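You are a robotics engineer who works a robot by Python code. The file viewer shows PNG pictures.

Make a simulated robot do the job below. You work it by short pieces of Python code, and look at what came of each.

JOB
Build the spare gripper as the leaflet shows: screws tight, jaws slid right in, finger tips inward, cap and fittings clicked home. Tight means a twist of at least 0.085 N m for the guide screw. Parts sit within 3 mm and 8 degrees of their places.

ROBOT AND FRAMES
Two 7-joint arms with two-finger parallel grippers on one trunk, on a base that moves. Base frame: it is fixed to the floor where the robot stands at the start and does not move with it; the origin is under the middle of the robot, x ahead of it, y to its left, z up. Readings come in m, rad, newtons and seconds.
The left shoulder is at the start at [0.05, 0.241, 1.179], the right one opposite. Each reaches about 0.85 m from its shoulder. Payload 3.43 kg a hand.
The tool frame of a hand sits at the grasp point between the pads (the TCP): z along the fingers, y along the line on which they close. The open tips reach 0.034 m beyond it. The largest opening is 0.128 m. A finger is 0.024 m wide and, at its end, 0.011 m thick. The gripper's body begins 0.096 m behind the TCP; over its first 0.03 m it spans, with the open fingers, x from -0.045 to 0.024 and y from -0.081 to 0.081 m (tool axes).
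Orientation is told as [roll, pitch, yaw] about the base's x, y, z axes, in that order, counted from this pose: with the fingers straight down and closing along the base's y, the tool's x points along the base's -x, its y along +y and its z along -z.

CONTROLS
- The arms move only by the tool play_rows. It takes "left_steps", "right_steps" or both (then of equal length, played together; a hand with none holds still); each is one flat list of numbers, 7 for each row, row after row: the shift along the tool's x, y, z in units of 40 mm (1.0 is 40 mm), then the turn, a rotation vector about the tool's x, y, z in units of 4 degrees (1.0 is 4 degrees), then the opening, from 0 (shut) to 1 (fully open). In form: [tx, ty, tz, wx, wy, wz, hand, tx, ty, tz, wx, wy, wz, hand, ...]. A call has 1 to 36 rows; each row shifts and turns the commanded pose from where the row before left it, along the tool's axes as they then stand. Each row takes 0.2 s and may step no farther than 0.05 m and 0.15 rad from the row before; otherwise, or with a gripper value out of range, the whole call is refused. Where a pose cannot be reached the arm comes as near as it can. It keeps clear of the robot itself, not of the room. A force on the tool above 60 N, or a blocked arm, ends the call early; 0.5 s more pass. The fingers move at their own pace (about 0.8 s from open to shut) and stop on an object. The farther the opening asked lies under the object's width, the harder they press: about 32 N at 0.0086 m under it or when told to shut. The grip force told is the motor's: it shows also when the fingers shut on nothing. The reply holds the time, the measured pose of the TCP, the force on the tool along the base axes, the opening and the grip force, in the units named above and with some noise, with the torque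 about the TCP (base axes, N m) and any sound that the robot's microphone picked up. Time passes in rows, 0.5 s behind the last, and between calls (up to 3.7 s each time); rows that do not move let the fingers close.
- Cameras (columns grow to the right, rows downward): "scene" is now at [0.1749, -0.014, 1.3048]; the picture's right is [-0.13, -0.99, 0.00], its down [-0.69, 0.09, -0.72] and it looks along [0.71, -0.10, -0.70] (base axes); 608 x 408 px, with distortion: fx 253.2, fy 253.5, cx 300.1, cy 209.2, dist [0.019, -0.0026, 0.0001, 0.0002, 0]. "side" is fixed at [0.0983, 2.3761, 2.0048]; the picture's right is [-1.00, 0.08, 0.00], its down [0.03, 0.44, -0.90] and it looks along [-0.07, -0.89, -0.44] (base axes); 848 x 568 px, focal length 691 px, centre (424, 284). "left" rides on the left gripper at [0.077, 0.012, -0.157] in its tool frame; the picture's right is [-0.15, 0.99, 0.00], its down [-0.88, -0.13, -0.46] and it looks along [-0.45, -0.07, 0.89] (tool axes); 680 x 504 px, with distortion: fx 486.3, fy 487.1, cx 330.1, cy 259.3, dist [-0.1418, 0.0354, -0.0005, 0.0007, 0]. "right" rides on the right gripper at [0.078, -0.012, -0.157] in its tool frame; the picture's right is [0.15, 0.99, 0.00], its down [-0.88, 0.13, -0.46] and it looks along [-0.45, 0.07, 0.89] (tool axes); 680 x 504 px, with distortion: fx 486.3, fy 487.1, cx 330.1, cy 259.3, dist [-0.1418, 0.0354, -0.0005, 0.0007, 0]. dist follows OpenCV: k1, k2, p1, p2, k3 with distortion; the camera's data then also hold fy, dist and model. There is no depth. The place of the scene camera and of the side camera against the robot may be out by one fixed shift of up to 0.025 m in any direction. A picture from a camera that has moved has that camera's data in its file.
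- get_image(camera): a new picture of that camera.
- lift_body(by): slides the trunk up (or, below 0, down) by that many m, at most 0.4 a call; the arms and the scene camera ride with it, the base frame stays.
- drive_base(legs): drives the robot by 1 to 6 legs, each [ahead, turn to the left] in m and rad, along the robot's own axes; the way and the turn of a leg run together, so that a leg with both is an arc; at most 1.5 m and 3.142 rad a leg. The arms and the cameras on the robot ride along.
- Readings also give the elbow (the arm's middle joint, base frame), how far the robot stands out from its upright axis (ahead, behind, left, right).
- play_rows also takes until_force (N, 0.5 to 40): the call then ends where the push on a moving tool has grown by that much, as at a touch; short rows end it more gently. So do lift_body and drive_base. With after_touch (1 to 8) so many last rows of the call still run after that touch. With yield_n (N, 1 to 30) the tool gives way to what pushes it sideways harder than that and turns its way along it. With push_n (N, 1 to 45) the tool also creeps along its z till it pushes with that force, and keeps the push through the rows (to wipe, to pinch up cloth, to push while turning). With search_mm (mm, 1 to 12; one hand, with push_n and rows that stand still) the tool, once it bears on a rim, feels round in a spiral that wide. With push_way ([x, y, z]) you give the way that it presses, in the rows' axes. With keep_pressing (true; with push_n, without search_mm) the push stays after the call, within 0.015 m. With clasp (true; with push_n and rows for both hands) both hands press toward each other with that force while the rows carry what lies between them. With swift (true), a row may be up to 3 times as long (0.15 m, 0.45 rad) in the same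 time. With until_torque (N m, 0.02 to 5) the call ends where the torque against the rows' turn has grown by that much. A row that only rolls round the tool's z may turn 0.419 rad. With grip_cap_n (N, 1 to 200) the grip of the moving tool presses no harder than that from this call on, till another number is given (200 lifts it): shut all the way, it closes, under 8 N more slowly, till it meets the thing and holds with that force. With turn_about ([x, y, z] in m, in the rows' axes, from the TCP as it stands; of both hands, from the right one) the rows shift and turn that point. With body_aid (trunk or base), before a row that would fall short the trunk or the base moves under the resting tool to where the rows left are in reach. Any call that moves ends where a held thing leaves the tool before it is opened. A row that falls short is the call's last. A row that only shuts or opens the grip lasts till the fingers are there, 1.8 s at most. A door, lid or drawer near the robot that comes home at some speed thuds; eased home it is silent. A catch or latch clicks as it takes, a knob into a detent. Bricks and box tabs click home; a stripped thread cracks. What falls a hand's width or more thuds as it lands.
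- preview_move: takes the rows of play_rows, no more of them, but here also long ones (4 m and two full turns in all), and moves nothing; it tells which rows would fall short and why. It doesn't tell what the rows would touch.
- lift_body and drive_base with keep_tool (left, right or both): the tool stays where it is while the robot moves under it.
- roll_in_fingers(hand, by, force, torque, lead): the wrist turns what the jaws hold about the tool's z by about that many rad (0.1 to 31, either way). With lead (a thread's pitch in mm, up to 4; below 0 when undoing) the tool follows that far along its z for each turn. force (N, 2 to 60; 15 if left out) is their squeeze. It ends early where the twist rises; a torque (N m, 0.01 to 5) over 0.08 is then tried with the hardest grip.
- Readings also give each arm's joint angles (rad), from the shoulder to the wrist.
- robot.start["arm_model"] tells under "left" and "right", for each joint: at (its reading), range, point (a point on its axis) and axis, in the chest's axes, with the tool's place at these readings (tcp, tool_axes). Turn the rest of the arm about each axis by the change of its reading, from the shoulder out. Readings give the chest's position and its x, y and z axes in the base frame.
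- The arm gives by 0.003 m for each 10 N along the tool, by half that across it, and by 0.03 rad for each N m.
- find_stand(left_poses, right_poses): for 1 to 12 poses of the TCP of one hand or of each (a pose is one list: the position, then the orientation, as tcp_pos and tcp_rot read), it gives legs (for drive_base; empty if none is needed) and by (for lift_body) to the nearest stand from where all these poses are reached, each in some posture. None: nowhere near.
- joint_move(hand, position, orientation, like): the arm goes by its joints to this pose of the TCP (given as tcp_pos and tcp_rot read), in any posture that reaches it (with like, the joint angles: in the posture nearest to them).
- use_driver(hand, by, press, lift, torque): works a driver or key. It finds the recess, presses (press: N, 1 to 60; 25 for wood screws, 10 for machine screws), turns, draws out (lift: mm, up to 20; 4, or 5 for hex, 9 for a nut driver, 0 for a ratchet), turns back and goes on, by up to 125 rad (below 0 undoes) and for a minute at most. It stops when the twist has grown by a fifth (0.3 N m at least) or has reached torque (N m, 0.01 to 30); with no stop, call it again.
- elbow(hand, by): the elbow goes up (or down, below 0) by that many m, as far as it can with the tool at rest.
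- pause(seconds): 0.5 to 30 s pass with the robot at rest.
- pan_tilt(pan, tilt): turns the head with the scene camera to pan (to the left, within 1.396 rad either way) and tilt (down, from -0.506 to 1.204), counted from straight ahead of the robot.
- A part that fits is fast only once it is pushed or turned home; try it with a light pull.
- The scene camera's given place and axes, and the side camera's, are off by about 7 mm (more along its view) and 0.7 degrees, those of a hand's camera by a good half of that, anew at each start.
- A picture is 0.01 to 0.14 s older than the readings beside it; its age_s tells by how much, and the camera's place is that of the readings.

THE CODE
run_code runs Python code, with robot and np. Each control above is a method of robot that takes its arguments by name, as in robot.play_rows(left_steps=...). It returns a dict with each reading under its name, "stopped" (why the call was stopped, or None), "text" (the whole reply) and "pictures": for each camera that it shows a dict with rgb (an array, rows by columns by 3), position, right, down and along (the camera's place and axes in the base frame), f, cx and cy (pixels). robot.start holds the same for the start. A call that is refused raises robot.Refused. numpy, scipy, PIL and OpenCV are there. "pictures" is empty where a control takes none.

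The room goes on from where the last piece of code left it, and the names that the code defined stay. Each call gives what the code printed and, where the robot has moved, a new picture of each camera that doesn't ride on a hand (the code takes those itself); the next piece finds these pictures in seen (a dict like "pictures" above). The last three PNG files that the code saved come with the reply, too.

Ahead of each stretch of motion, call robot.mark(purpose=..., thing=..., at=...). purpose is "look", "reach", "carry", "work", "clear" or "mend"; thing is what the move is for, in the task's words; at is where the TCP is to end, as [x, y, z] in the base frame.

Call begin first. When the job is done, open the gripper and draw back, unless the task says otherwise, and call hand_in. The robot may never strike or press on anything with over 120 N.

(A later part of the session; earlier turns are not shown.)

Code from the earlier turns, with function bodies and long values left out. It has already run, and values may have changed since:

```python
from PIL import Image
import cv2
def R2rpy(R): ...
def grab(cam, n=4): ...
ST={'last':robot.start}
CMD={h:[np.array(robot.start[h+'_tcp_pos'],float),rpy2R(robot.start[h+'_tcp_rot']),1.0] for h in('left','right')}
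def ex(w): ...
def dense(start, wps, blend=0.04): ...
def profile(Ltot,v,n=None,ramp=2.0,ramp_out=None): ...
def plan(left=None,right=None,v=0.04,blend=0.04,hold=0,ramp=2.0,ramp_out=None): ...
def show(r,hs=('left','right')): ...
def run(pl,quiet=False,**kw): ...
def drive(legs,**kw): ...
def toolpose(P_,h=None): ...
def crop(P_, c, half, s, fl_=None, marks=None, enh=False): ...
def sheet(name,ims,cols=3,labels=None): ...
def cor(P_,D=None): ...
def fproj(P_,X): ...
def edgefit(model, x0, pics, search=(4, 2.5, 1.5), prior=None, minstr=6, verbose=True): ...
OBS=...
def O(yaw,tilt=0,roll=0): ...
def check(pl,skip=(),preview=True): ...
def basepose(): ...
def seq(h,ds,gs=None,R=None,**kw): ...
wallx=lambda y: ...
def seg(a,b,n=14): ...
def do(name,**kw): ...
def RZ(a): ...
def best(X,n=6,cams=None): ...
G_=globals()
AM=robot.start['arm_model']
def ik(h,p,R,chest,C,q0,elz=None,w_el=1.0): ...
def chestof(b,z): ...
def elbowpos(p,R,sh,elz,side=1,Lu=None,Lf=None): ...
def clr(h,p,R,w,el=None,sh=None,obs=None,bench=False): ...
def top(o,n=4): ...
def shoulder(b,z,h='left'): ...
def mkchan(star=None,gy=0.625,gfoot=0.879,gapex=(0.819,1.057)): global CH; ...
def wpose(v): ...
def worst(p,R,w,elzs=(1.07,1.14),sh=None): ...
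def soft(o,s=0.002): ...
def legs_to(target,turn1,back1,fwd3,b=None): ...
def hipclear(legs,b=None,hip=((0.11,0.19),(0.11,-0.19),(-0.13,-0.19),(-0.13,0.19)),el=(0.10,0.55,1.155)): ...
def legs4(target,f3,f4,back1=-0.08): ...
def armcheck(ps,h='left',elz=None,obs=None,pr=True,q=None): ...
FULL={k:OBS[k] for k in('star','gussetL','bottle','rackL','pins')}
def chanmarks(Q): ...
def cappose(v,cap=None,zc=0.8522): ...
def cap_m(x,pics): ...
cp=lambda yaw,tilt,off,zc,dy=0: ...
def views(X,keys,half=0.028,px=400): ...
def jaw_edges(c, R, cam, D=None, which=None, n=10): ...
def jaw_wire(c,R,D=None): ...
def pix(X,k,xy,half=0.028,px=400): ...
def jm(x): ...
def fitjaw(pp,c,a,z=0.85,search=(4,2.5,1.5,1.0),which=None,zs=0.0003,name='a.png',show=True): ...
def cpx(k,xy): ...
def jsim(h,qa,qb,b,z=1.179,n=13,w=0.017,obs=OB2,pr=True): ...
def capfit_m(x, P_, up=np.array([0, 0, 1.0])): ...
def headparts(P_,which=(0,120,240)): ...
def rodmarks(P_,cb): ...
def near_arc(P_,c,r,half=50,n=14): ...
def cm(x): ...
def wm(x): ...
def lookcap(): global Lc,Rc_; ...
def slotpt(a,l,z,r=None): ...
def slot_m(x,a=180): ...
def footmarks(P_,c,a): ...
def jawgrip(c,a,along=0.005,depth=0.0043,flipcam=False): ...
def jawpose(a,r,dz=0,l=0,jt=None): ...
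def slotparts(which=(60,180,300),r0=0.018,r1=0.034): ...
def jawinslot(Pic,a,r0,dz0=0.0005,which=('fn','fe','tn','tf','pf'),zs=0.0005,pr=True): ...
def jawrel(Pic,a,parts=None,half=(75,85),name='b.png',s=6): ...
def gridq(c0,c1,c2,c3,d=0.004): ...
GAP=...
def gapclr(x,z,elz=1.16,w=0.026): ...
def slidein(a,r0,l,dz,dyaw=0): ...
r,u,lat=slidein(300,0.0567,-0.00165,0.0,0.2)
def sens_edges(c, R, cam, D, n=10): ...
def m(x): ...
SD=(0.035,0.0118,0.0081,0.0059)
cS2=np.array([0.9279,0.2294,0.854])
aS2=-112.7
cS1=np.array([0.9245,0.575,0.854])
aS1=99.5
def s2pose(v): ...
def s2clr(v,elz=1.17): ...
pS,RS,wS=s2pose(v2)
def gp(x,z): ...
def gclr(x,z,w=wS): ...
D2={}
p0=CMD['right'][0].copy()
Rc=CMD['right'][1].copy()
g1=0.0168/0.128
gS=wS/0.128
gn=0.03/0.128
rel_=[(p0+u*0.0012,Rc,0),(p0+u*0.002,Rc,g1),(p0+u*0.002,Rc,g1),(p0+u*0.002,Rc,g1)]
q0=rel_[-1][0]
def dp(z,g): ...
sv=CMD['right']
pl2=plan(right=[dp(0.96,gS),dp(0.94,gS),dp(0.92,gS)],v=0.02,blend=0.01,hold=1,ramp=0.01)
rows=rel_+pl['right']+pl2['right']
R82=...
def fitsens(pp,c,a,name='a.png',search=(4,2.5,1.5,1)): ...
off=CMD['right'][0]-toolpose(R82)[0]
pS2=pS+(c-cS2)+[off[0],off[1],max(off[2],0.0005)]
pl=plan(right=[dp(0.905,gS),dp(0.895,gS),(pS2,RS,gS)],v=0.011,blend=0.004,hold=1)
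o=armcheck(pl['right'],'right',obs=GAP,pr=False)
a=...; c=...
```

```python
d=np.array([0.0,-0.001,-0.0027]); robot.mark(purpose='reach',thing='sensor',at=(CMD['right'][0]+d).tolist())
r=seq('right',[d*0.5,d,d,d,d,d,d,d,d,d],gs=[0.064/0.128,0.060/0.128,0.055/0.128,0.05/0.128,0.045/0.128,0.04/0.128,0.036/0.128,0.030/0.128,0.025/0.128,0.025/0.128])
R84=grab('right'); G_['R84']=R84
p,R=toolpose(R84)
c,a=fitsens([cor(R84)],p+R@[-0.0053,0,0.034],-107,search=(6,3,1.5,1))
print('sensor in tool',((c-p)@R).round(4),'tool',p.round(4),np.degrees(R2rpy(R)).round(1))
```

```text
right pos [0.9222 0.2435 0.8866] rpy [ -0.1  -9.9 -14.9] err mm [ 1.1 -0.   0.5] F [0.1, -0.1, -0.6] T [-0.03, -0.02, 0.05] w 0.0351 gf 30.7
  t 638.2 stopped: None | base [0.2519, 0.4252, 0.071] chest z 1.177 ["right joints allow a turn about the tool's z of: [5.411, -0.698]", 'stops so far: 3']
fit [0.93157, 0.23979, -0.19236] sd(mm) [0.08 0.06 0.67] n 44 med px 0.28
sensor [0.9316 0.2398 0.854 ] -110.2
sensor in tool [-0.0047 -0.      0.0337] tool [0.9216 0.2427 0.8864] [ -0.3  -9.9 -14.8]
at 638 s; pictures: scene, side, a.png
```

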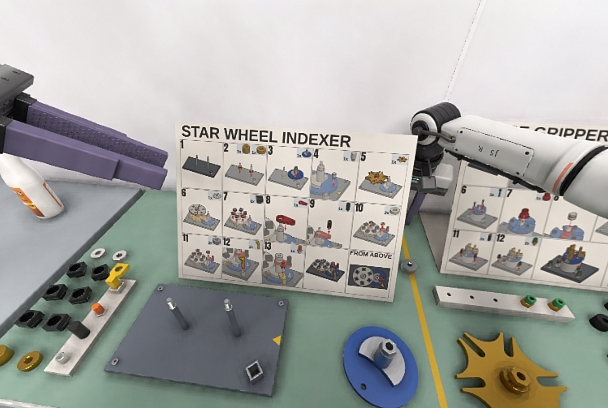

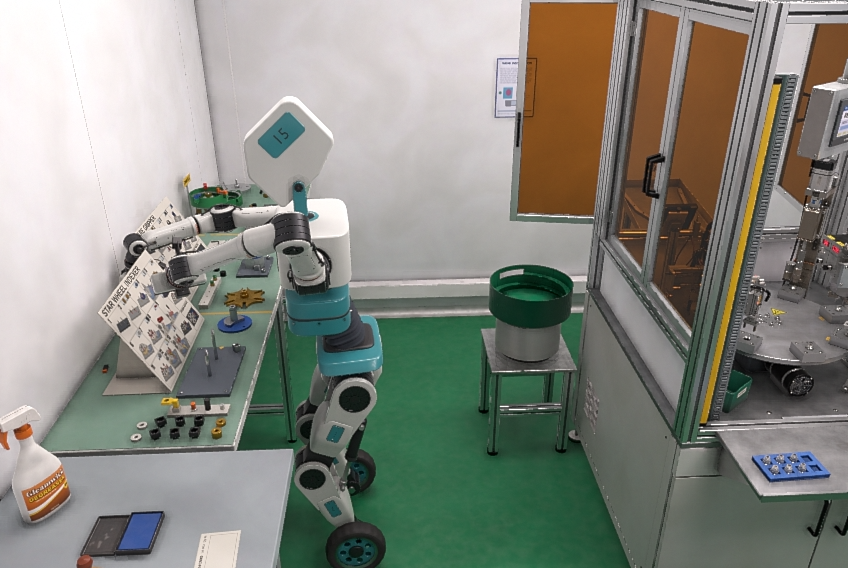

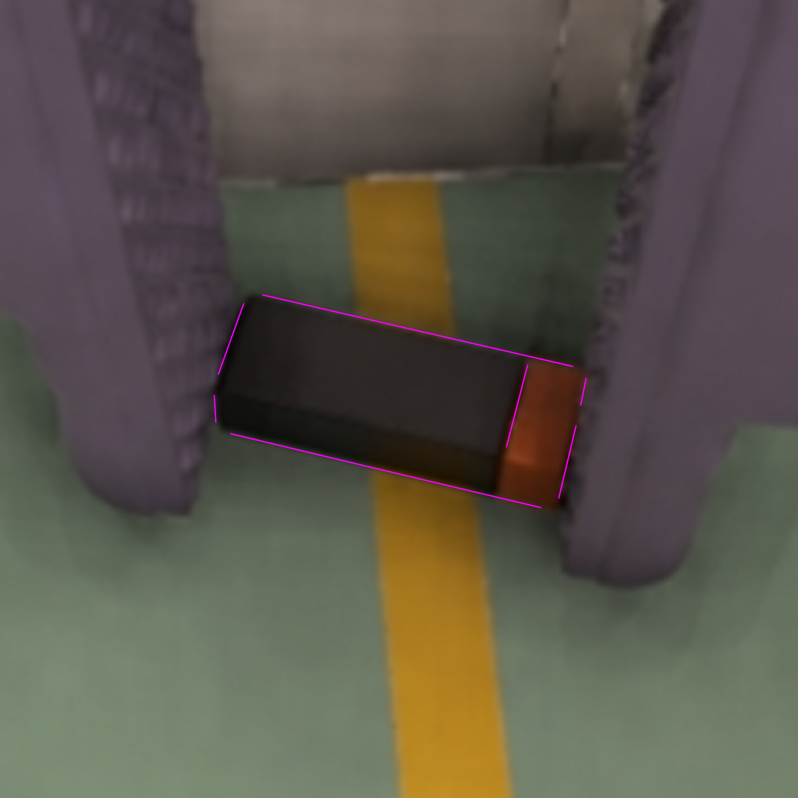

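```python
def rect(P_,x0,x1,y0,y1,res=0.001,z=0.85):
    xs=np.arange(x1,x0,-res); ys=np.arange(y1,y0,-res); Xg,Yg=np.meshgrid(xs,ys,indexing='ij')
    q=fproj(P_,np.c_[Xg.ravel(),Yg.ravel(),np.full(Xg.size,z)]).reshape(*Xg.shape,2).astype(np.float32)
    im=cv2.remap(P_['rgb'],q[...,0],q[...,1],cv2.INTER_CUBIC)
    for x in np.arange(np.ceil(x0*10)/10,x1,0.1):
        i=int((x1-x)/res); cv2.line(im,(0,i),(im.shape[1],i),(255,0,255),1); cv2.putText(im,'%.1f'%x,(2,i-2),0,0.45,(255,0,255),1)
    for y in np.arange(np.ceil(y0*10)/10,y1,0.1):
        j=int((y1-y)/res); cv2.line(im,(j,0),(j,im.shape[0]),(255,0,255),1); cv2.putText(im,'%.1f'%y,(j+2,12),0,0.45,(255,0,255),1)
    return im
print(best(np.array([0.58,-0.3,0.85]),14)); print(best(np.array([0.58,-0.3,0.85]),8,cams='S')); print(best(np.array([0.69,-0.76,0.86]),10)); print(best(np.array([0.88,-0.38,0.86]),14))
ks=[k for _,k in best(np.array([0.58,-0.35,0.85]),2,cams='S')]+['S0']
print(list(G_.keys()))
sheet('a.png',[rect(cor(G_[k]),0.42,0.98,-0.95,0.25,0.001) for k in (ks[0],'S0')],1)
```

```text
[(0.62, 'R27'), (0.62, 'R29'), (0.62, 'R31'), (0.62, 'R32'), (0.62, 'R33'), (0.62, 'R34'), (0.62, 'R35'), (0.62, 'R36'), (0.62, 'R37'), (0.62, 'R42'), (0.62, 'R44'), (0.62, 'R50'), (0.68, 'R71'), (0.68, 'R79')]
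[(2.18, 'S11'), (2.18, 'S8'), (2.19, 'S13'), (2.25, 'S1'), (2.25, 'S4'), (2.42, 'S57'), (2.44, 'S24'), (2.44, 'S31')]
[(0.62, 'R4'), (0.62, 'R4b'), (0.7, 'R7'), (2.15, 'S4'), (3.08, 'L61'), (3.17, 'L65'), (3.44, 'L60'), (3.87, 'S57'), (3.88, 'S24'), (3.88, 'S31')]
[(0.56, 'L5'), (0.56, 'L6'), (0.66, 'L4'), (0.66, 'L4b'), (0.94, 'L3'), (1.07, 'L36'), (1.07, 'L39'), (1.08, 'L35'), (1.08, 'R2'), (1.13, 'R56'), (1.15, 'L67'), (1.33, 'R67'), (1.37, 'L58'), (1.7, 'L1')]
['robot', 'np', '__builtins__', 'seen', 'Image', 'cv2', 'save', 'r', 'k', 'v', 'S0', 'L0', 'R0', 'Rot', 'pickle', 'json', 'R0m', 'rpy2R', 'R2rpy', 'grab', 'Kd', 'camR', 'ray', 'onz', 'proj', 'tri', 'D0', 's4', 'd6', 'd7', 'd11', 'h2', 'zb', 'n', 'uv', 'ps', 'p', 'Slerp', 'ST', 'CMD', 'meas', 'RPY', 'rv', 'ex', 'dense', 'profile', 'torows', 'plan', 'LOG', 'show', 'sync', 'run', 'prev', 'go', 'Rl', 'pl', 'MOUNT', 'h', 'P_', 'R', 'drive', 'S1', 'L1', 'R1', 'L2', 'R2', 'flip', 'sharp', 'S2', 'i', 'g', 'Rc', 'fl', 'nf', 'f25', 'f2', 's7', 's8', 's25', 'simlegs', 'legs', 'S3', 'L3', 'R3', 'PAIRS', 'Lp', 'Rp', 'rd', 'mounts', 'toolpose', 'crop', 'sheet', 'ims', 'maps', 'sy', 'q', 'im', 'm', 'least_squares', 'FING', 'IM', 'DEL', 'cor', 'fproj', 'rect', 'subpeak', 'match', 'EX', 'EY', 'BRl', 'e1', 'e2', 'TR', 'a', 'b', 'c', 'best', 'ref', 'o', 'init', 'n26', 'cands', 'hf', 'X', 'res', 'f8', 'MAN', 'FP', 'BA', 'T', 'circ', 'map_coordinates', 'edgefit', 'arc', 'overlay', 'spring_m', 'pics', 'xs', 'hous_m', 'xh', 'box', 'gboxes', 'boxedges', 'mk', 'Q', 'ZB', 'cyl', 'quad', 'wallx', 'OBS', 'clear', 'O', 'tcp_for', 'yaw', 'tilt', 'snap', 'resync', 'check', 'Rs', 'L4', 'R4', 'S4', 'addm', 'oth', 't', 'L4b', 'R4b', 'ring', 'x4', 'z', 'W', 'Rm', 'AM', 'fk', 'Ls', 'Rs_', 'C', '_', 'rim', 'c0', 'ar', 'x', 'BA2', 's', 'rs', 'err',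 'u', 'pp', 'L5', 'R5', 'logpair', 'intool', 'mr', 'md', 'grip', 'L6', 'R6', 'basepose', 'rel', 'SPR_UP', 'ok', 'L7', 'R7', 'route', 'L8', 'R8', 'S8', 'd', 'xh8', 'springtool', 'SPT', 'HC', 'HANG', 'Rr', 'tgt', 'R9', 'hous_o', 'x9', 'sp', 'nm', 'H', 'xb', 'r_', 'c_', 'nudge', 'q0', 'q1', 'lookspring', 'SPB', 'seq', 'R10', 'x10', 'f4', 'xsp', 'Rp2', 'Rl_', 'tl', 'L11', 'hpt', 'anchor', 'A', 'S11', 'B', 'mm', 'dx', 'dy', 'zs', 'L12', 'L13', 'S13', 'L14', 'R14', 'S14', 'D14', 'Z', 'pts', 'fun', 'so', 'ony', 'd16', 'tz', 'tri3', 'GC', 'SEAL', 'rsm', 'L15', 'f24', 'ms', 'xse', 'S15', 'D15', 'boxmarks', 'Rse', 'use', 'lowest', 'pse', 'L16', 'z0', 'keep', 'keepR', 'L17', 'Rg', 'ug', 'pg', 'pl2r', 'pr', 'lag', 'mkplan', 'pg_', 'Rg_', 'R18', 'L18', 'seg', 'pol', 'guide_m', 'fc', 'H3', 'a0', 'xg', 'xc', 'R19', 'fitguide', 'xg19', 'GT', 'GR', 'p0', 'pc', 'route_from_left', 'L20', 'S20', 'D20', 'onx', 'y', 'do', 'E', 's_', 'Er', 'dmin', 'houspart', 'pt', 'Rt', 'sealfit', 'L21', 'L22', 'L23', 'xq', 'RZ', 'R20', 'Gw', 'Rgt', 'tg', 'scr', 'SCR', 'Rsc', 'R24', 'L24', 'S24', 'AN', 'hloc', 'tohl', 'tria', 'p1', 'p2', 'pm', 'xp1', 'xp2', 'rectp', 'hm', 'h1', 'h2_', 'xh2', 'xh1', 'PORT', 'HOLD', 'portparts', 'anchor4', 'xch', 'xr', 'movepart', 'lookguide', 'R25', 'holdparts', 'guide_h', 'Rz_', 'R1_', 'R26', 'R27', 'GH', 'guideparts', 'AR', 'f45', 'fithead', 'L28', 'ZH', 'x2', 'tipz', 'want', 'L29', 'ax', 'R29', 'L30', 'off', 'L31', 'R31', 'S31', 'inspect', 'f', 'L32', 'R32', 'rparts', 'lparts', 'AL', 'cyl_sil', 'screw_m', 'h240', 'R0_', 'base0', 'ds', 'ys', 'L33', 'R33', 'L34', 'R34', 'L35', 'R35', 'L36', 'R36', 'tcam', 'Rn', 'L37', 'R37', 'parts', 'A_', 'rs_', 'y0', 'L38', 'gam', 'headview', 'time', 'g1', 'L39', 'lookhead', 'L40', 'hd', 'x3', 'm3', 'Q28', 'xa', 'pickscrew', 'L41', 'headintool',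 'h120', 'h0', 'carryscrew', 'L42', 'R42', 'rparts2', 'fitscrew', 'lowerscrew', 'L43', 'A43', 'L44', 'R44', 'g_', 'lookscrew', 'L45', 'A45', 'roll', 'lookany', 'L46', 'A46', 'L47', 'A47', 'L48', 'L49', 'L50', 'R50', 'rparts3', 'L51', 'A51', 'L52', 'A52', 'L53', 'A53', 'allpics', 're', 'WG', 'G_', 'wedge_m', 'xw', 'pr_', 'Rr_', 'gr', 'R54', 'redguess', '__warningregistry__', 'gs', 'R55', 'mw', 'xt', 'R56', 'L56', 'rp', 'lp', 'A50', 'A50r', 'rod_m', 'wb', 'R57', 'L57', 'am', 'pprint', 'CAP', 'ConvexHull', 'fkr', 'F', 'cylp', 'boxp', 'shapes', 'hullmarks', 'S57', 'Sc', 'l', 'D57', 'Dc', 'ik', 'chestof', 'qpts', 'STAR', 'mkchan', 'CH', 'sd_box', 'sd_cyl', 'tboxes', 'elbowpos', 'clr', 'top', 'shoulder', 'minimize', 'cappose', 'elz', 'sh', 'cost', 'w', 'wc', 'el', 'BL', 'shL', 'wpose', 'worst', 'soft', 'wy', 'x0', 's2', 'legs_to', 'L58', 'R58', 'hipclear', 'f3', 'legs4', 'armcheck', 'g0', 'FULL', 'L60', 'S60', 'D60', 'chanmarks', 'keepc', 'L61', 'S61', 'elzs', 'K', 'L62', 'S62', 'Q62', 'Q60', 'Q61', 'cap_m', 'dcmd', 'cp', 'pw', 'L63', 'ws', 'L64', 'CAPGRIP', 'back', 'L65', 'JL', 'SE2', 'JM', 'JR', 'views', 'bm', 'br', 'keys', 'JD', 'jaw_edges', 'jaw_wire', 'pix', 'obsM', 'j', 'names', 'jm', 'xj', 'D', 'fitjaw', 'cpx', 'B_', 'aJ', 'cJ', 'cJL', 'aJL', 'xy', 'BG', 'legs3', 'e', 'f1', 'OB2', 'jsim', 'b_', 'ch', 'qb', 'BG1', 'dz', 'L66', 'Q64', 'capfit_m', 'x64', 'CB', 'CUP', 'L67', 'R67', 'headparts', 'cb', 'rodmarks', 'near_arc', 'cm', 'wm', 'pcap0', 'Rcap', 'lookcap', 'Lc', 'Rc_', 'slotpt', 'slot_m', 'xs_', 'cJM', 'aJM', 'footmarks', 'ims2', 'SLOTZ', 'BG2', 'rj', 'S68', 'jawgrip', 'R69', 'R70', 'JT', 'src', 'P', 'S', 'jawpose', 'pe', 'Re', 'R71', 'slotparts', 'jawinslot', 'Rj', 'marks', 'im2', 'loc', 'mp', 'lat', 'cor0', 'R72', 'jawrel', 'R73', 'GAP', 'gridq', 'al', 'g2', 'rel_',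 'sv', 'pre', 'ob', 'gapclr', 'DESC', 'xp', 'wt', 'top1', 'R74', 'R75', 'R76', 'g3', 'R77', 'c2', 'a2', 'R78', 'c3', 'a3', 'p3', 'JTM', 'pl1', 'pl2', 'R79', 'slidein', 'R80', 'ks', 'X1', 'sens_edges', 'XS', 'SD', 'cS2', 'aS2', 'cS1', 'aS1', 's2pose', 's2clr', 'bb', 'v2', 'pS', 'RS', 'wS', 'gp', 'gclr', 'D2', 'gS', 'gn', 'dp', 'rows', 'R81', 'R82', 'fitsens', 'pS2', 'R83', 'R84']
at 638 s; pictures: a.png
```

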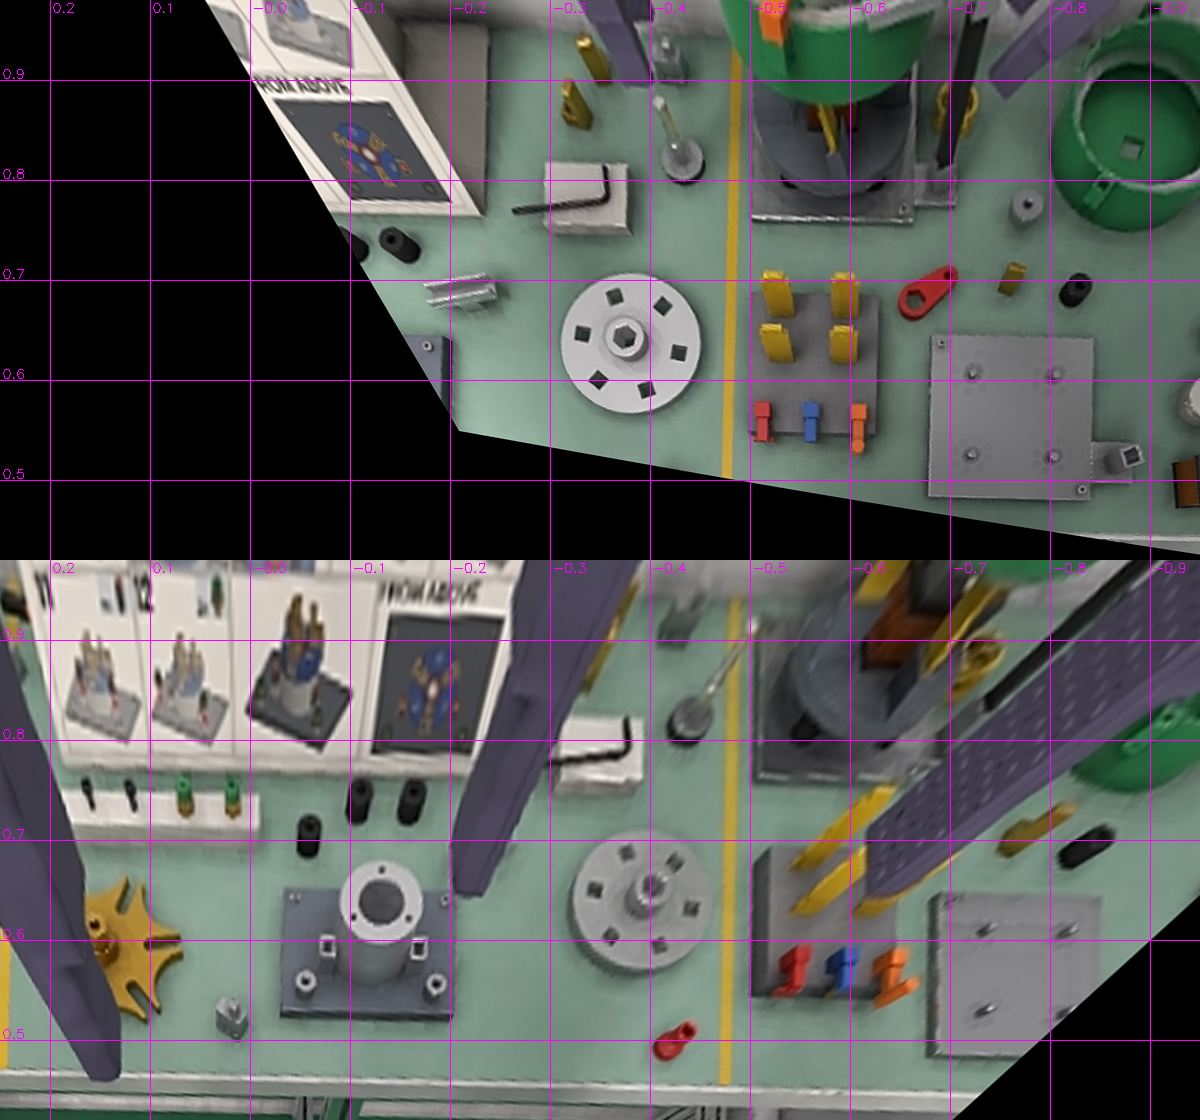

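```python
print(AM['left']['range'],AM['right']['range'])
CHN={'star':gridq((0.699,0.56,0.85),(0.702,0.711,0.85),(0.850,0.711,1.114),(0.847,0.56,1.114),0.005),'gL':CH['gL'],'bottle':CH['bottle'],'rackL':FULL['rackL'],'pins':FULL['pins']}
def s1pose(dy,th,sh=0.0,s=0.005,c=cS1,a=aS1,h0=0.0006,roll=0,under=False):
    R=O(a+dy,th,roll); ua=RZ(np.radians(a))@np.array([1.,0,0]); ul=RZ(np.radians(a))@np.array([0,1.,0])
    corner=np.array([c[0],c[1],0.85+h0])+ua*(0.0175-s)+ul*sh
    p=corner-R@np.array([-0.012,0,0.034])
    return p,(R@ex([0,0,np.pi]) if under else R)
for dy in(0,4,7):
  for th in(40,45,50,55):
    for sh_ in(0,0.004):
      p,R=s1pose(dy,th,sh_); o=clr('left',p,R,0.026+2*sh_,obs=CHN); print(dy,th,sh_,p.round(3),(p-R[:,2]*0.236).round(3),top(o,3))
```

```text
[[-1.15192, 2.96706], [-0.40143, 2.56563], [-2.56563, 2.56563], [0.03491, 2.51327], [-2.86234, 2.86234], [-2.00713, 2.00713], [-3.00197, 3.00197]] [[-1.15192, 2.96706], [-0.40143, 2.56563], [-2.56563, 2.56563], [0.03491, 2.51327], [-2.86234, 2.86234], [-2.00713, 2.00713], [-3.00197, 3.00197]]
0 40 0 [0.92  0.6   0.884] [0.895 0.749 1.065] [('body/wall', -1.8), ('body/gL', 14.1), ('fin-/wall', 16.3)]
0 40 0.004 [0.916 0.599 0.884] [0.891 0.749 1.065] [('body/wall', 2.2), ('body/gL', 10.7), ('fin+/gL', 13.4)]
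0 45 0 [0.92  0.603 0.883] [0.892 0.767 1.05 ] [('body/wall', 0.2), ('fin-/wall', 16.9), ('fin+/gL', 18.5)]
0 45 0.004 [0.916 0.602 0.883] [0.888 0.767 1.05 ] [('body/wall', 4.1), ('fin+/gL', 11.2), ('fin-/wall', 16.9)]
0 50 0 [0.919 0.605 0.882] [0.89  0.784 1.033] [('body/wall', 2.1), ('fin+/gL', 16.7), ('fin-/wall', 17.6)]
0 50 0.004 [0.915 0.605 0.882] [0.886 0.783 1.033] [('body/wall', 6.0), ('fin+/gL', 9.3), ('fin-/wall', 17.6)]
0 55 0 [0.919 0.608 0.88 ] [0.887 0.799 1.015] [('body/wall', 3.8), ('fin+/gL', 15.1), ('fin-/wall', 18.2)]
0 55 0.004 [0.915 0.607 0.88 ] [0.883 0.798 1.015] [('fin+/gL', 7.6), ('body/wall', 7.8), ('fin-/wall', 18.2)]
4 40 0 [0.919 0.6   0.884] [0.884 0.747 1.065] [('body/wall', 3.0), ('body/gL', 9.2), ('fin-/wall', 16.8)]
4 40 0.004 [0.916 0.599 0.884] [0.88  0.746 1.065] [('body/gL', 5.5), ('body/wall', 6.9), ('fin+/gL', 11.5)]
4 45 0 [0.919 0.602 0.883] [0.88  0.765 1.05 ] [('body/wall', 5.7), ('body/gL', 14.3), ('fin+/gL', 16.4)]
4 45 0.004 [0.915 0.602 0.883] [0.876 0.764 1.05 ] [('fin+/gL', 9.0), ('body/wall', 9.6), ('body/gL', 12.8)]
4 50 0 [0.918 0.605 0.882] [0.876 0.781 1.033] [('body/wall', 8.2), ('fin+/gL', 14.4), ('fin-/wall', 18.5)]
4 50 0.004 [0.914 0.604 0.882] [0.872 0.78  1.033] [('fin+/gL', 6.9), ('body/wall', 12.1), ('fin-/wall', 18.6)]
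4 55 0 [0.918 0.608 0.88 ] [0.872 0.796 1.015] [('body/wall', 10.6), ('fin+/gL', 12.6), ('tip-/wall', 19.1)]
4 55 0.004 [0.914 0.607 0.88 ] [0.868 0.795 1.015] [('fin+/gL', 5.0), ('body/wall', 14.5), ('tip-/wall', 19.1)]
7 40 0 [0.919 0.599 0.884] [0.876 0.745 1.065] [('body/gL', 5.6), ('body/wall', 6.7), ('fin+/gL', 17.2)]
7 40 0.004 [0.915 0.599 0.884] [0.872 0.744 1.065] [('body/gL', 2.0), ('fin+/gL', 9.8), ('body/wall', 10.6)]
7 45 0 [0.918 0.602 0.883] [0.871 0.762 1.05 ] [('body/gL', 9.8), ('body/wall', 9.9), ('fin+/gL', 14.6)]
7 45 0.004 [0.914 0.602 0.883] [0.867 0.762 1.05 ] [('fin+/gL', 7.2), ('body/gL', 9.0), ('body/wall', 13.8)]
7 50 0 [0.917 0.605 0.882] [0.866 0.778 1.033] [('fin+/gL', 12.5), ('body/wall', 12.9), ('tip-/wall', 18.2)]
7 50 0.004 [0.913 0.604 0.882] [0.862 0.778 1.033] [('fin+/gL', 4.9), ('body/wall', 16.8), ('tip-/wall', 18.3)]
7 55 0 [0.916 0.607 0.88 ] [0.862 0.793 1.015] [('fin+/gL', 10.6), ('body/wall', 15.8), ('tip-/wall', 18.7)]
7 55 0.004 [0.913 0.607 0.88 ] [0.858 0.792 1.015] [('fin+/gL', 3.1), ('tip-/wall', 18.9), ('body/wall', 19.7)]
at 638 s; pictures: none, as the robot has not moved
```

```python
pT,RT=s1pose(6,48); print(pT,(pT-RT[:,2]*0.236).round(3))
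qL=np.array(ST['last']['left_joint angles'])
def simpath(h,ps,b,z=1.177,q=None,elz=None,obs=None,w_el=1.0):
    ch,C=chestof(b,z); out=[]
    for i,(p,R,g) in enumerate(ps):
        q,F,e=ik(h,p,R,ch,C,q,elz,w_el); o=clr(h,p,R,g*0.128,F['pts'][3],F['pts'][1],obs=obs); out.append((i,round(e*1e3,1),F['pts'][3].round(3).tolist(),top(o,3),q.round(2).tolist()))
    return out
for hd in(-0.15,-0.25,-0.35,-0.5):
    for elz in(1.05,1.15,1.25):
        o=simpath('left',[(pT,RT,0.2)],(0.252,0.425,hd),q=qL,elz=elz,obs=CHN); print(hd,elz,*o[0][1:])
```

```text
[0.9178 0.6039 0.8823] [0.871 0.773 1.04 ]
-0.15 1.05 39.3 [0.603, 0.788, 1.269] [('body/wall', 10.2), ('fin+/gL', 14.1), ('body/gL', 16.7)] [-1.13, 2.55, 0.21, 1.28, 0.58, 0.74, -2.04]
-0.15 1.15 39.3 [0.603, 0.788, 1.269] [('body/wall', 10.2), ('fin+/gL', 14.1), ('body/gL', 16.7)] [-1.13, 2.55, 0.21, 1.28, 0.58, 0.74, -2.04]
-0.15 1.25 39.3 [0.603, 0.788, 1.269] [('body/wall', 10.2), ('fin+/gL', 14.1), ('body/gL', 16.7)] [-1.13, 2.55, 0.21, 1.28, 0.58, 0.74, -2.04]
-0.25 1.05 19.2 [0.636, 0.755, 1.268] [('body/wall', 10.2), ('fin+/gL', 14.1), ('body/gL', 16.7)] [-1.13, 2.55, 0.0, 1.24, 0.8, 0.86, -2.17]
-0.25 1.15 19.2 [0.636, 0.755, 1.268] [('body/wall', 10.2), ('fin+/gL', 14.1), ('body/gL', 16.7)] [-1.13, 2.55, 0.0, 1.24, 0.8, 0.86, -2.17]
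-0.25 1.25 19.2 [0.636, 0.755, 1.268] [('body/wall', 10.2), ('fin+/gL', 14.1), ('body/gL', 16.7)] [-1.13, 2.55, 0.0, 1.24, 0.8, 0.86, -2.17]
-0.35 1.05 3.2 [0.653, 0.764, 1.254] [('body/wall', 10.2), ('fin+/gL', 14.1), ('body/gL', 16.7)] [-1.13, 2.37, 0.02, 1.22, 0.7, 0.88, -2.16]
-0.35 1.15 3.2 [0.654, 0.763, 1.254] [('body/wall', 10.2), ('fin+/gL', 14.1), ('body/gL', 16.7)] [-1.13, 2.38, 0.01, 1.22, 0.71, 0.88, -2.16]
-0.35 1.25 3.2 [0.654, 0.761, 1.255] [('body/wall', 10.2), ('fin+/gL', 14.1), ('body/gL', 16.7)] [-1.13, 2.39, 0.0, 1.22, 0.72, 0.89, -2.17]
-0.5 1.05 0.1 [0.621, 0.841, 1.193] [('body/wall', 10.2), ('fin+/gL', 14.1), ('body/gL', 16.7)] [-1.13, 1.78, 0.54, 1.33, -0.25, 0.77, -1.66]
-0.5 1.15 0.0 [0.621, 0.841, 1.193] [('body/wall', 10.2), ('fin+/gL', 14.1), ('body/gL', 16.7)] [-1.13, 1.78, 0.54, 1.33, -0.25, 0.77, -1.66]
-0.5 1.25 0.0 [0.656, 0.79, 1.25] [('body/wall', 10.2), ('fin+/gL', 14.1), ('body/gL', 16.7)] [-0.93, 2.07, -0.05, 1.33, 0.44, 0.8, -2.09]
at 638 s; pictures: none, as the robot has not moved
```

```python
g=0.025/0.128
def dq(z): p,R=gp(D2[z],z); return (p,R,g)
b0=np.array(basepose()); HD1=-0.30; print(b0)
def torel(p,R,bfrom,bto):
    Z=RZ(bto[2]-bfrom[2]); return np.array([bto[0],bto[1],0])+Z@(p-np.array([bfrom[0],bfrom[1],0])),Z@R
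bS=np.array([b0[0],b0[1],HD1])
pE,RE=torel(np.array([0.785,0.79,1.075]),O(105.5,48),bS,b0)
plA=plan(right=[dq(0.895),dq(0.905),dq(0.92),dq(0.94),dq(0.96),dq(1.0)],v=0.02,blend=0.006,ramp_out=0.01)
sv=CMD['right']; CMD['right']=list(plA['right'][-1])
plB=plan(right=[dq(1.025 if 0 else 1.02),(np.array([0.888,0.236,1.048]),O(-1,-10,-1),g),(np.array([0.80,0.232,1.05]),O(-3,-10),g),(np.array([0.735,0.225,1.05]),O(-8,-10),g)],v=0.035,blend=0.02,ramp=1.0,hold=1)
CMD['right']=sv
rr_=plA['right']+plB['right']; n=len(rr_)
F=dense(CMD['left'],[(np.array([0.66,0.80,1.135]),O(121,52),0.026/0.128),(pE,RE,0.026/0.128)],0.05)
ll_=[F[0](s) for s in profile(F[1],0.04,n-1,2.0,None)]; ll_+=[ll_[-1]]
pl={'left':ll_,'right':rr_}
o=armcheck([(p,R,0.035/0.128) for p,R,_ in rr_],'right',elz=1.17,obs=GAP,pr=False); print([x[3][0] for x in o])
print([round(np.linalg.norm(rr_[i+1][0]-rr_[i][0])*1e3) for i in range(n-1)])
o=armcheck(ll_,'left',obs=CHN,pr=False); print(o[0],o[-1],min(x[3][0][1] for x in o),sep='\n')
check(pl)
```

```text
[0.2542 0.4257 0.0753]
[('motor/wall', 10.4), ('body/spare', 11.4), ('body/spare', 13.3), ('body/spare', 15.6), ('body/spare', 18.0), ('body/spare', 19.5), ('flange/star', 20.9), ('motor/wall', 24.2), ('motor/wall', 25.8), ('body/star', 19.6), ('fin+/star', 19.7), ('fin+/star', 19.6), ('fin+/star', 21.5), ('fin+/star', 26.4), ('tip+/star', 38.8), ('tip+/star', 46.8), ('tip+/star', 46.8)]
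[9, 11, 16, 19, 19, 19, 19, 15, 29, 27, 31, 31, 31, 31, 15, 0]
(0, 0.0, [0.298, 0.888, 1.398], [('flange/star', 257.8), ('tip-/wall', 271.7), ('fin-/wall', 277.6)], [-0.04, 2.37, -0.06, 2.07, 0.25, 0.75, -1.56])
(16, 0.0, [0.391, 0.871, 1.389], [('flange/bottle', 259.3), ('wrist/bottle', 286.8), ('tip-/wall', 322.6)], [-0.46, 2.52, -0.87, 1.43, 0.74, 1.45, -2.3])
257.8
left 17 rows; min clearance [(999, '', 0, 0), (999, '', 0, 1), (999, '', 0, 2)]
right 17 rows; min clearance [(1.3, 'star', 3, 1), (1.6, 'star', 3, 2), (1.8, 'star', 3, 4)]
every row is in reach
at 638 s; pictures: scene, side
```

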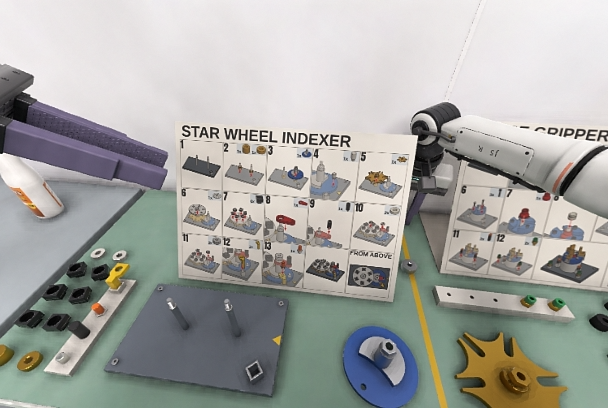

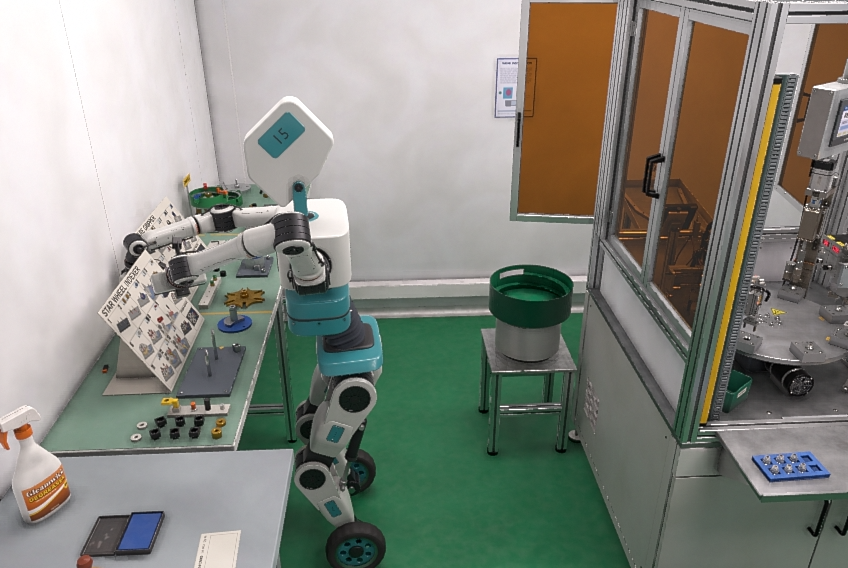

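```python
robot.mark(purpose='carry',thing='sensor',at=rr_[-1][0].tolist())
r=run({'right':rr_[:2]})
R85=grab('right',2); G_['R85']=R85
a_=R84['rgb'][150:240,280:400].astype(float); b_=R85['rgb'][150:240,280:400].astype(float)
def orange(P_):
    im=P_['rgb'].astype(float); m=(im[...,0]>1.9*im[...,1])&(im[...,0]>2.5*im[...,2])&(im[...,0]>60); m[:130]=0; m[280:]=0; ys,xs=np.nonzero(m); return np.array([xs.mean(),ys.mean(),len(xs)])
print(orange(R84),orange(R85))
if r['right_gripper_width']>0.033 and np.abs(orange(R84)-orange(R85))[:2].max()<3:
    n=len(rr_)-2
    ll_=[F[0](s) for s in profile(F[1],0.04,n-1,2.0,None)]; ll_+=[ll_[-1]]
    r=run({'left':ll_,'right':rr_[2:]})
    print(r['left_joint angles'],r['left_elbow'],r['right_joint angles'],r['right_elbow'],r['stands out'])
R86=grab('right',2); G_['R86']=R86; print(orange(R86))
sheet('a.png',[crop(P_,(330,195),(80,60),3.4)[0] for P_ in(R84,R85,R86)],3)
```

```text
right pos [0.9184 0.2442 0.8998] rpy [ -0.2 -10.  -11.5] err mm [ 0.2 -0.3  0.2] F [-0.2, -0.6, -1.0] T [0.02, 0.0, -0.01] w 0.0351 gf 30.5
  t 639.1 stopped: None | base [0.2519, 0.4252, 0.071] chest z 1.1769 ["right joints allow a turn about the tool's z of: [5.411, -0.524]", 'stops so far: 3']
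[298.0823 214.1697 389.    ] [298.0048 213.9734 414.    ]
left pos [0.6164 0.9605 1.0758] rpy [  0.   47.8 126.7] err mm [1.9 1.3 0.8] F [0.0, -0.1, -0.1] T [0.0, -0.01, 0.02] w 0.0263 gf 0.1
right pos [0.7353 0.224  1.0488] rpy [ -0.1 -10.   -7.8] err mm [ 0.3 -1.  -1.2] F [-0.3, -1.2, 0.5] T [-0.04, 0.02, -0.03] w 0.0351 gf 31.0
  t 642.4 stopped: None | base [0.252, 0.4252, 0.071] chest z 1.1781 ["left joints allow a turn about the tool's z of: [1.571, -5.236]", "right joints allow a turn about the tool's z of: [4.887, -1.047]", 'stops so far: 3']
[0.058, 2.107, -0.593, 1.417, -0.031, 1.258, -1.773] [0.2717, 0.9416, 1.327] [1.73, 0.887, -1.429, 1.895, -1.559, 1.733, -1.925] [0.5455, -0.0253, 1.2171] [0.494, 0.28, 0.712, 0.533]
[303.5739 213.0134 521.    ]
at 642 s; pictures: scene, side, a.png
```

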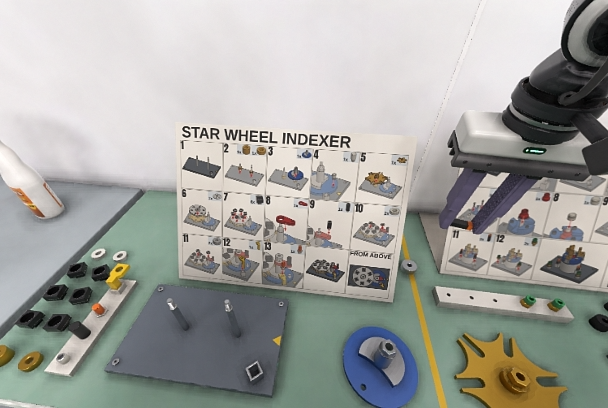

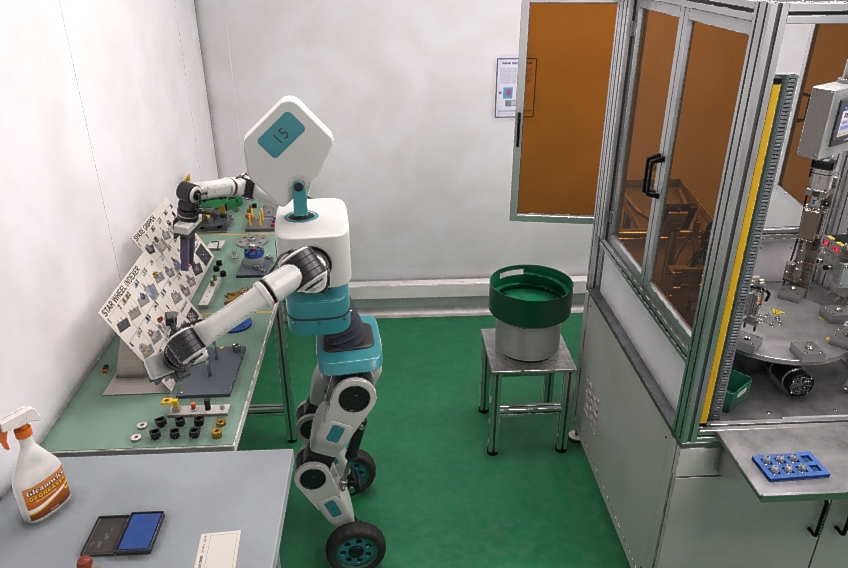

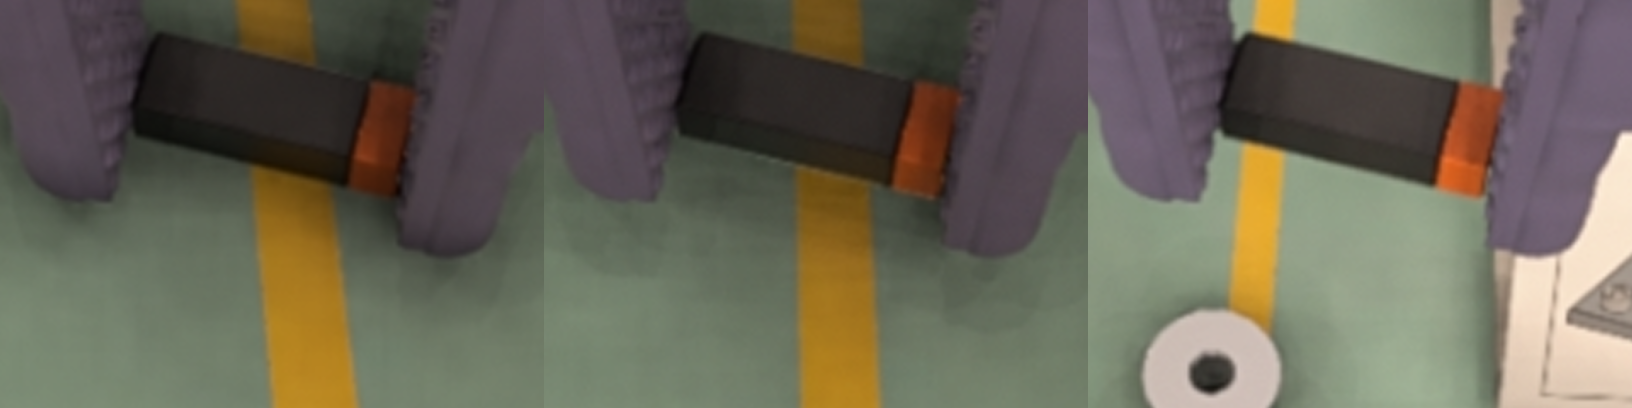

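```python
r=ST['last']; q=np.array(r['left_joint angles']); ch=np.array(r['chest position']); C=np.array(r['chest axes'])
for elz in(1.30,1.26,1.22,1.2,1.18,1.16,1.14):
    q,F_,e=ik('left',CMD['left'][0],CMD['left'][1],ch,C,q,elz); print(elz,round(e*1e3,1),F_['pts'][3].round(3),q.round(2))
robot.mark(purpose='reach',thing='sensor',at=CMD['left'][0].tolist())
r=do('elbow',hand='left',by=-0.16); show(r,['left']); print(r['left_joint angles'],r['left_elbow'])
```

```text
1.3 0.0 [0.255 0.954 1.3  ] [ 0.21  2.01 -0.59  1.43 -0.21  1.26 -1.64]
1.26 0.0 [0.241 0.966 1.26 ] [ 0.46  1.88 -0.63  1.43 -0.43  1.31 -1.49]
1.22 0.0 [0.236 0.973 1.22 ] [ 0.83  1.77 -0.83  1.43 -0.62  1.39 -1.36]
1.2 0.0 [0.237 0.976 1.2  ] [ 1.15  1.73 -1.06  1.43 -0.72  1.43 -1.3 ]
1.18 0.0 [0.239 0.977 1.181] [ 1.59  1.71 -1.41  1.43 -0.8   1.48 -1.25]
1.16 0.0 [0.244 0.977 1.161] [ 2.11  1.71 -1.84  1.43 -0.89  1.54 -1.2 ]
1.14 0.0 [0.251 0.976 1.141] [ 2.55  1.75 -2.18  1.43 -0.98  1.6  -1.15]
left pos [0.6163 0.9605 1.0762] rpy [  0.   47.8 126.7] err mm [1.8 1.3 1.2] F [-0.9, -0.1, 1.3] T [0.0, 0.03, 0.0] w 0.0263 gf 0.0
  t 646.0 stopped: None | base [0.2519, 0.4252, 0.071] chest z 1.1777 ['stops so far: 3']
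[0.609, 1.819, -0.688, 1.419, -0.539, 1.358, -1.417] [0.2373, 0.9686, 1.2385]
at 646 s; pictures: scene, side
```

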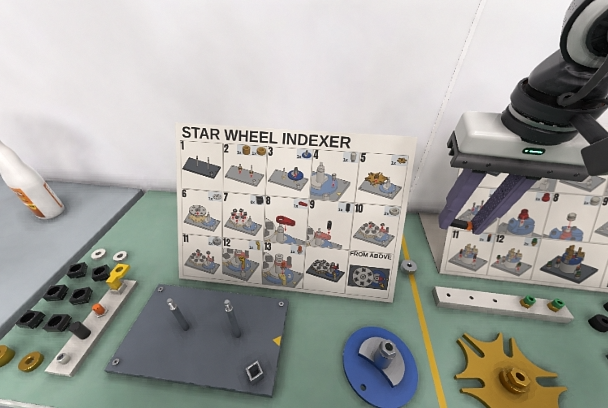

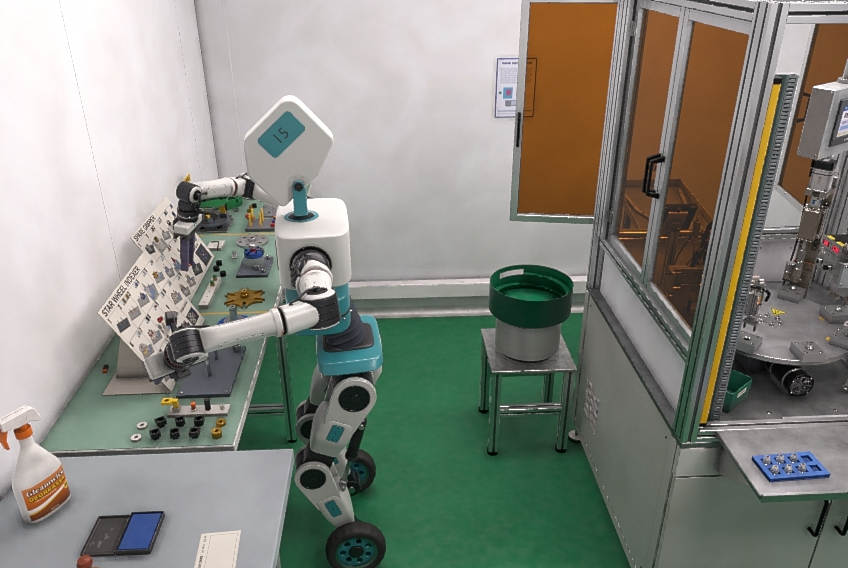

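```python
gT=0.026/0.128
def chanpath(start):
    sv=CMD['left']; CMD['left']=list(start)
    pl=plan(left=[(np.array([0.865,0.765,1.03]),RT,gT),(pT+[-0.018,0.085,0.08],RT,gT),(pT+[-0.005,0.026,0.028],RT,gT)],v=0.03,blend=0.03,hold=1)
    CMD['left']=sv; return pl
st=torel(CMD['left'][0],CMD['left'][1],b0,bS)+(gT,)
pl=chanpath(st); q=np.array(ST['last']['left_joint angles'])
o=simpath('left',pl['left']+[(pT,RT,gT)],bS,q=q,elz=None,obs=CHN)
for (p,R,g_),x in zip(pl['left']+[(pT,RT,gT)],o): print(p.round(3),*x[1:])
if min(x[3][0][1] for x in o)>9 and max(x[1] for x in o)<1:
    robot.mark(purpose='reach',thing='sensor',at=st[0].tolist())
    r=drive([[0.0,float(HD1-b0[2])]])
    print(basepose(),r['left_joint angles'],r['left_elbow'])
```

```text
[0.791 0.788 1.072] 0.0 [0.444, 0.938, 1.234] [('tip-/star', 48.9), ('tip+/star', 49.7), ('fin-/star', 72.1)] [0.6, 1.8, -0.67, 1.41, -0.55, 1.35, -1.41]
[0.809 0.783 1.062] 0.0 [0.462, 0.937, 1.211] [('tip+/star', 36.4), ('tip-/star', 45.6), ('fin+/star', 60.7)] [0.59, 1.7, -0.6, 1.36, -0.65, 1.37, -1.36]
[0.833 0.775 1.048] 0.0 [0.487, 0.93, 1.175] [('tip+/star', 27.5), ('fin+/star', 45.5), ('tip-/star', 55.3)] [0.66, 1.55, -0.55, 1.28, -0.81, 1.43, -1.29]
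[0.855 0.766 1.034] 0.0 [0.511, 0.919, 1.149] [('tip+/star', 39.4), ('fin+/star', 39.5), ('tip-/star', 71.4)] [0.75, 1.43, -0.55, 1.21, -0.94, 1.47, -1.27]
[0.87  0.752 1.019] 0.0 [0.526, 0.909, 1.135] [('fin+/star', 43.5), ('tip+/star', 48.9), ('body/wall', 61.1)] [0.79, 1.35, -0.57, 1.18, -1.01, 1.46, -1.26]
[0.88  0.732 1.001] 0.0 [0.534, 0.902, 1.124] [('fin+/star', 46.4), ('body/wall', 50.9), ('tip-/wall', 58.9)] [0.79, 1.31, -0.58, 1.18, -1.04, 1.42, -1.24]
[0.889 0.712 0.983] 0.0 [0.543, 0.894, 1.113] [('body/star', 39.1), ('body/wall', 41.4), ('fin+/star', 48.7)] [0.79, 1.26, -0.6, 1.19, -1.07, 1.37, -1.23]
[0.897 0.692 0.965] 0.0 [0.551, 0.885, 1.103] [('body/star', 21.4), ('cam/star', 30.1), ('body/wall', 32.6)] [0.79, 1.2, -0.62, 1.19, -1.11, 1.33, -1.22]
[0.904 0.672 0.947] 0.0 [0.558, 0.876, 1.093] [('cam/star', 12.1), ('body/star', 19.2), ('body/wall', 26.0)] [0.79, 1.16, -0.64, 1.19, -1.14, 1.29, -1.21]
[0.908 0.651 0.929] 0.0 [0.565, 0.867, 1.083] [('cam/star', 11.0), ('body/star', 18.0), ('body/wall', 20.8)] [0.78, 1.11, -0.66, 1.19, -1.17, 1.24, -1.2]
[0.912 0.635 0.915] 0.0 [0.569, 0.86, 1.075] [('cam/star', 12.3), ('body/wall', 17.0), ('fin+/gL', 18.5)] [0.78, 1.07, -0.68, 1.19, -1.19, 1.21, -1.19]
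[0.913 0.63  0.91 ] 0.0 [0.571, 0.857, 1.072] [('cam/star', 14.8), ('body/wall', 15.8), ('fin+/gL', 17.1)] [0.78, 1.06, -0.68, 1.18, -1.2, 1.2, -1.19]
[0.913 0.63  0.91 ] 0.0 [0.571, 0.857, 1.072] [('cam/star', 14.8), ('body/wall', 15.8), ('fin+/gL', 17.1)] [0.78, 1.06, -0.68, 1.18, -1.2, 1.2, -1.19]
[0.918 0.604 0.882] 0.0 [0.579, 0.841, 1.058] [('body/wall', 10.2), ('fin+/gL', 13.9), ('body/gL', 16.7)] [0.77, 0.99, -0.71, 1.16, -1.24, 1.14, -1.2]
left pos [0.7874 0.7871 1.0767] rpy [  0.   47.8 104.9] err mm [0. 0. 0.] F [-0.4, -0.7, -0.3] T [0.0, 0.02, 0.05] w 0.0263 gf 0.1
right pos [0.6258 0.0588 1.0498] rpy [  0.1  -9.9 -29.7] err mm [0. 0. 0.] F [0.1, -0.4, 0.6] T [0.0, -0.01, 0.01] w 0.0351 gf 30.9
  t 647.9 stopped: None | base [0.2514, 0.4281, -0.305] chest z 1.1777 ['stops so far: 3']
stands out [0.494, 0.28, 0.712, 0.534] chest [0.2536, 0.4259, 1.1777] [[0.9538, -0.3005, 0.0], [0.3005, 0.9538, 0.0001], [0.0, -0.0001, 1.0]]
[ 0.2536  0.4259 -0.3052] [0.609, 1.817, -0.684, 1.417, -0.541, 1.36, -1.415] [0.4432, 0.9371, 1.2393]
at 648 s; pictures: scene, side
```

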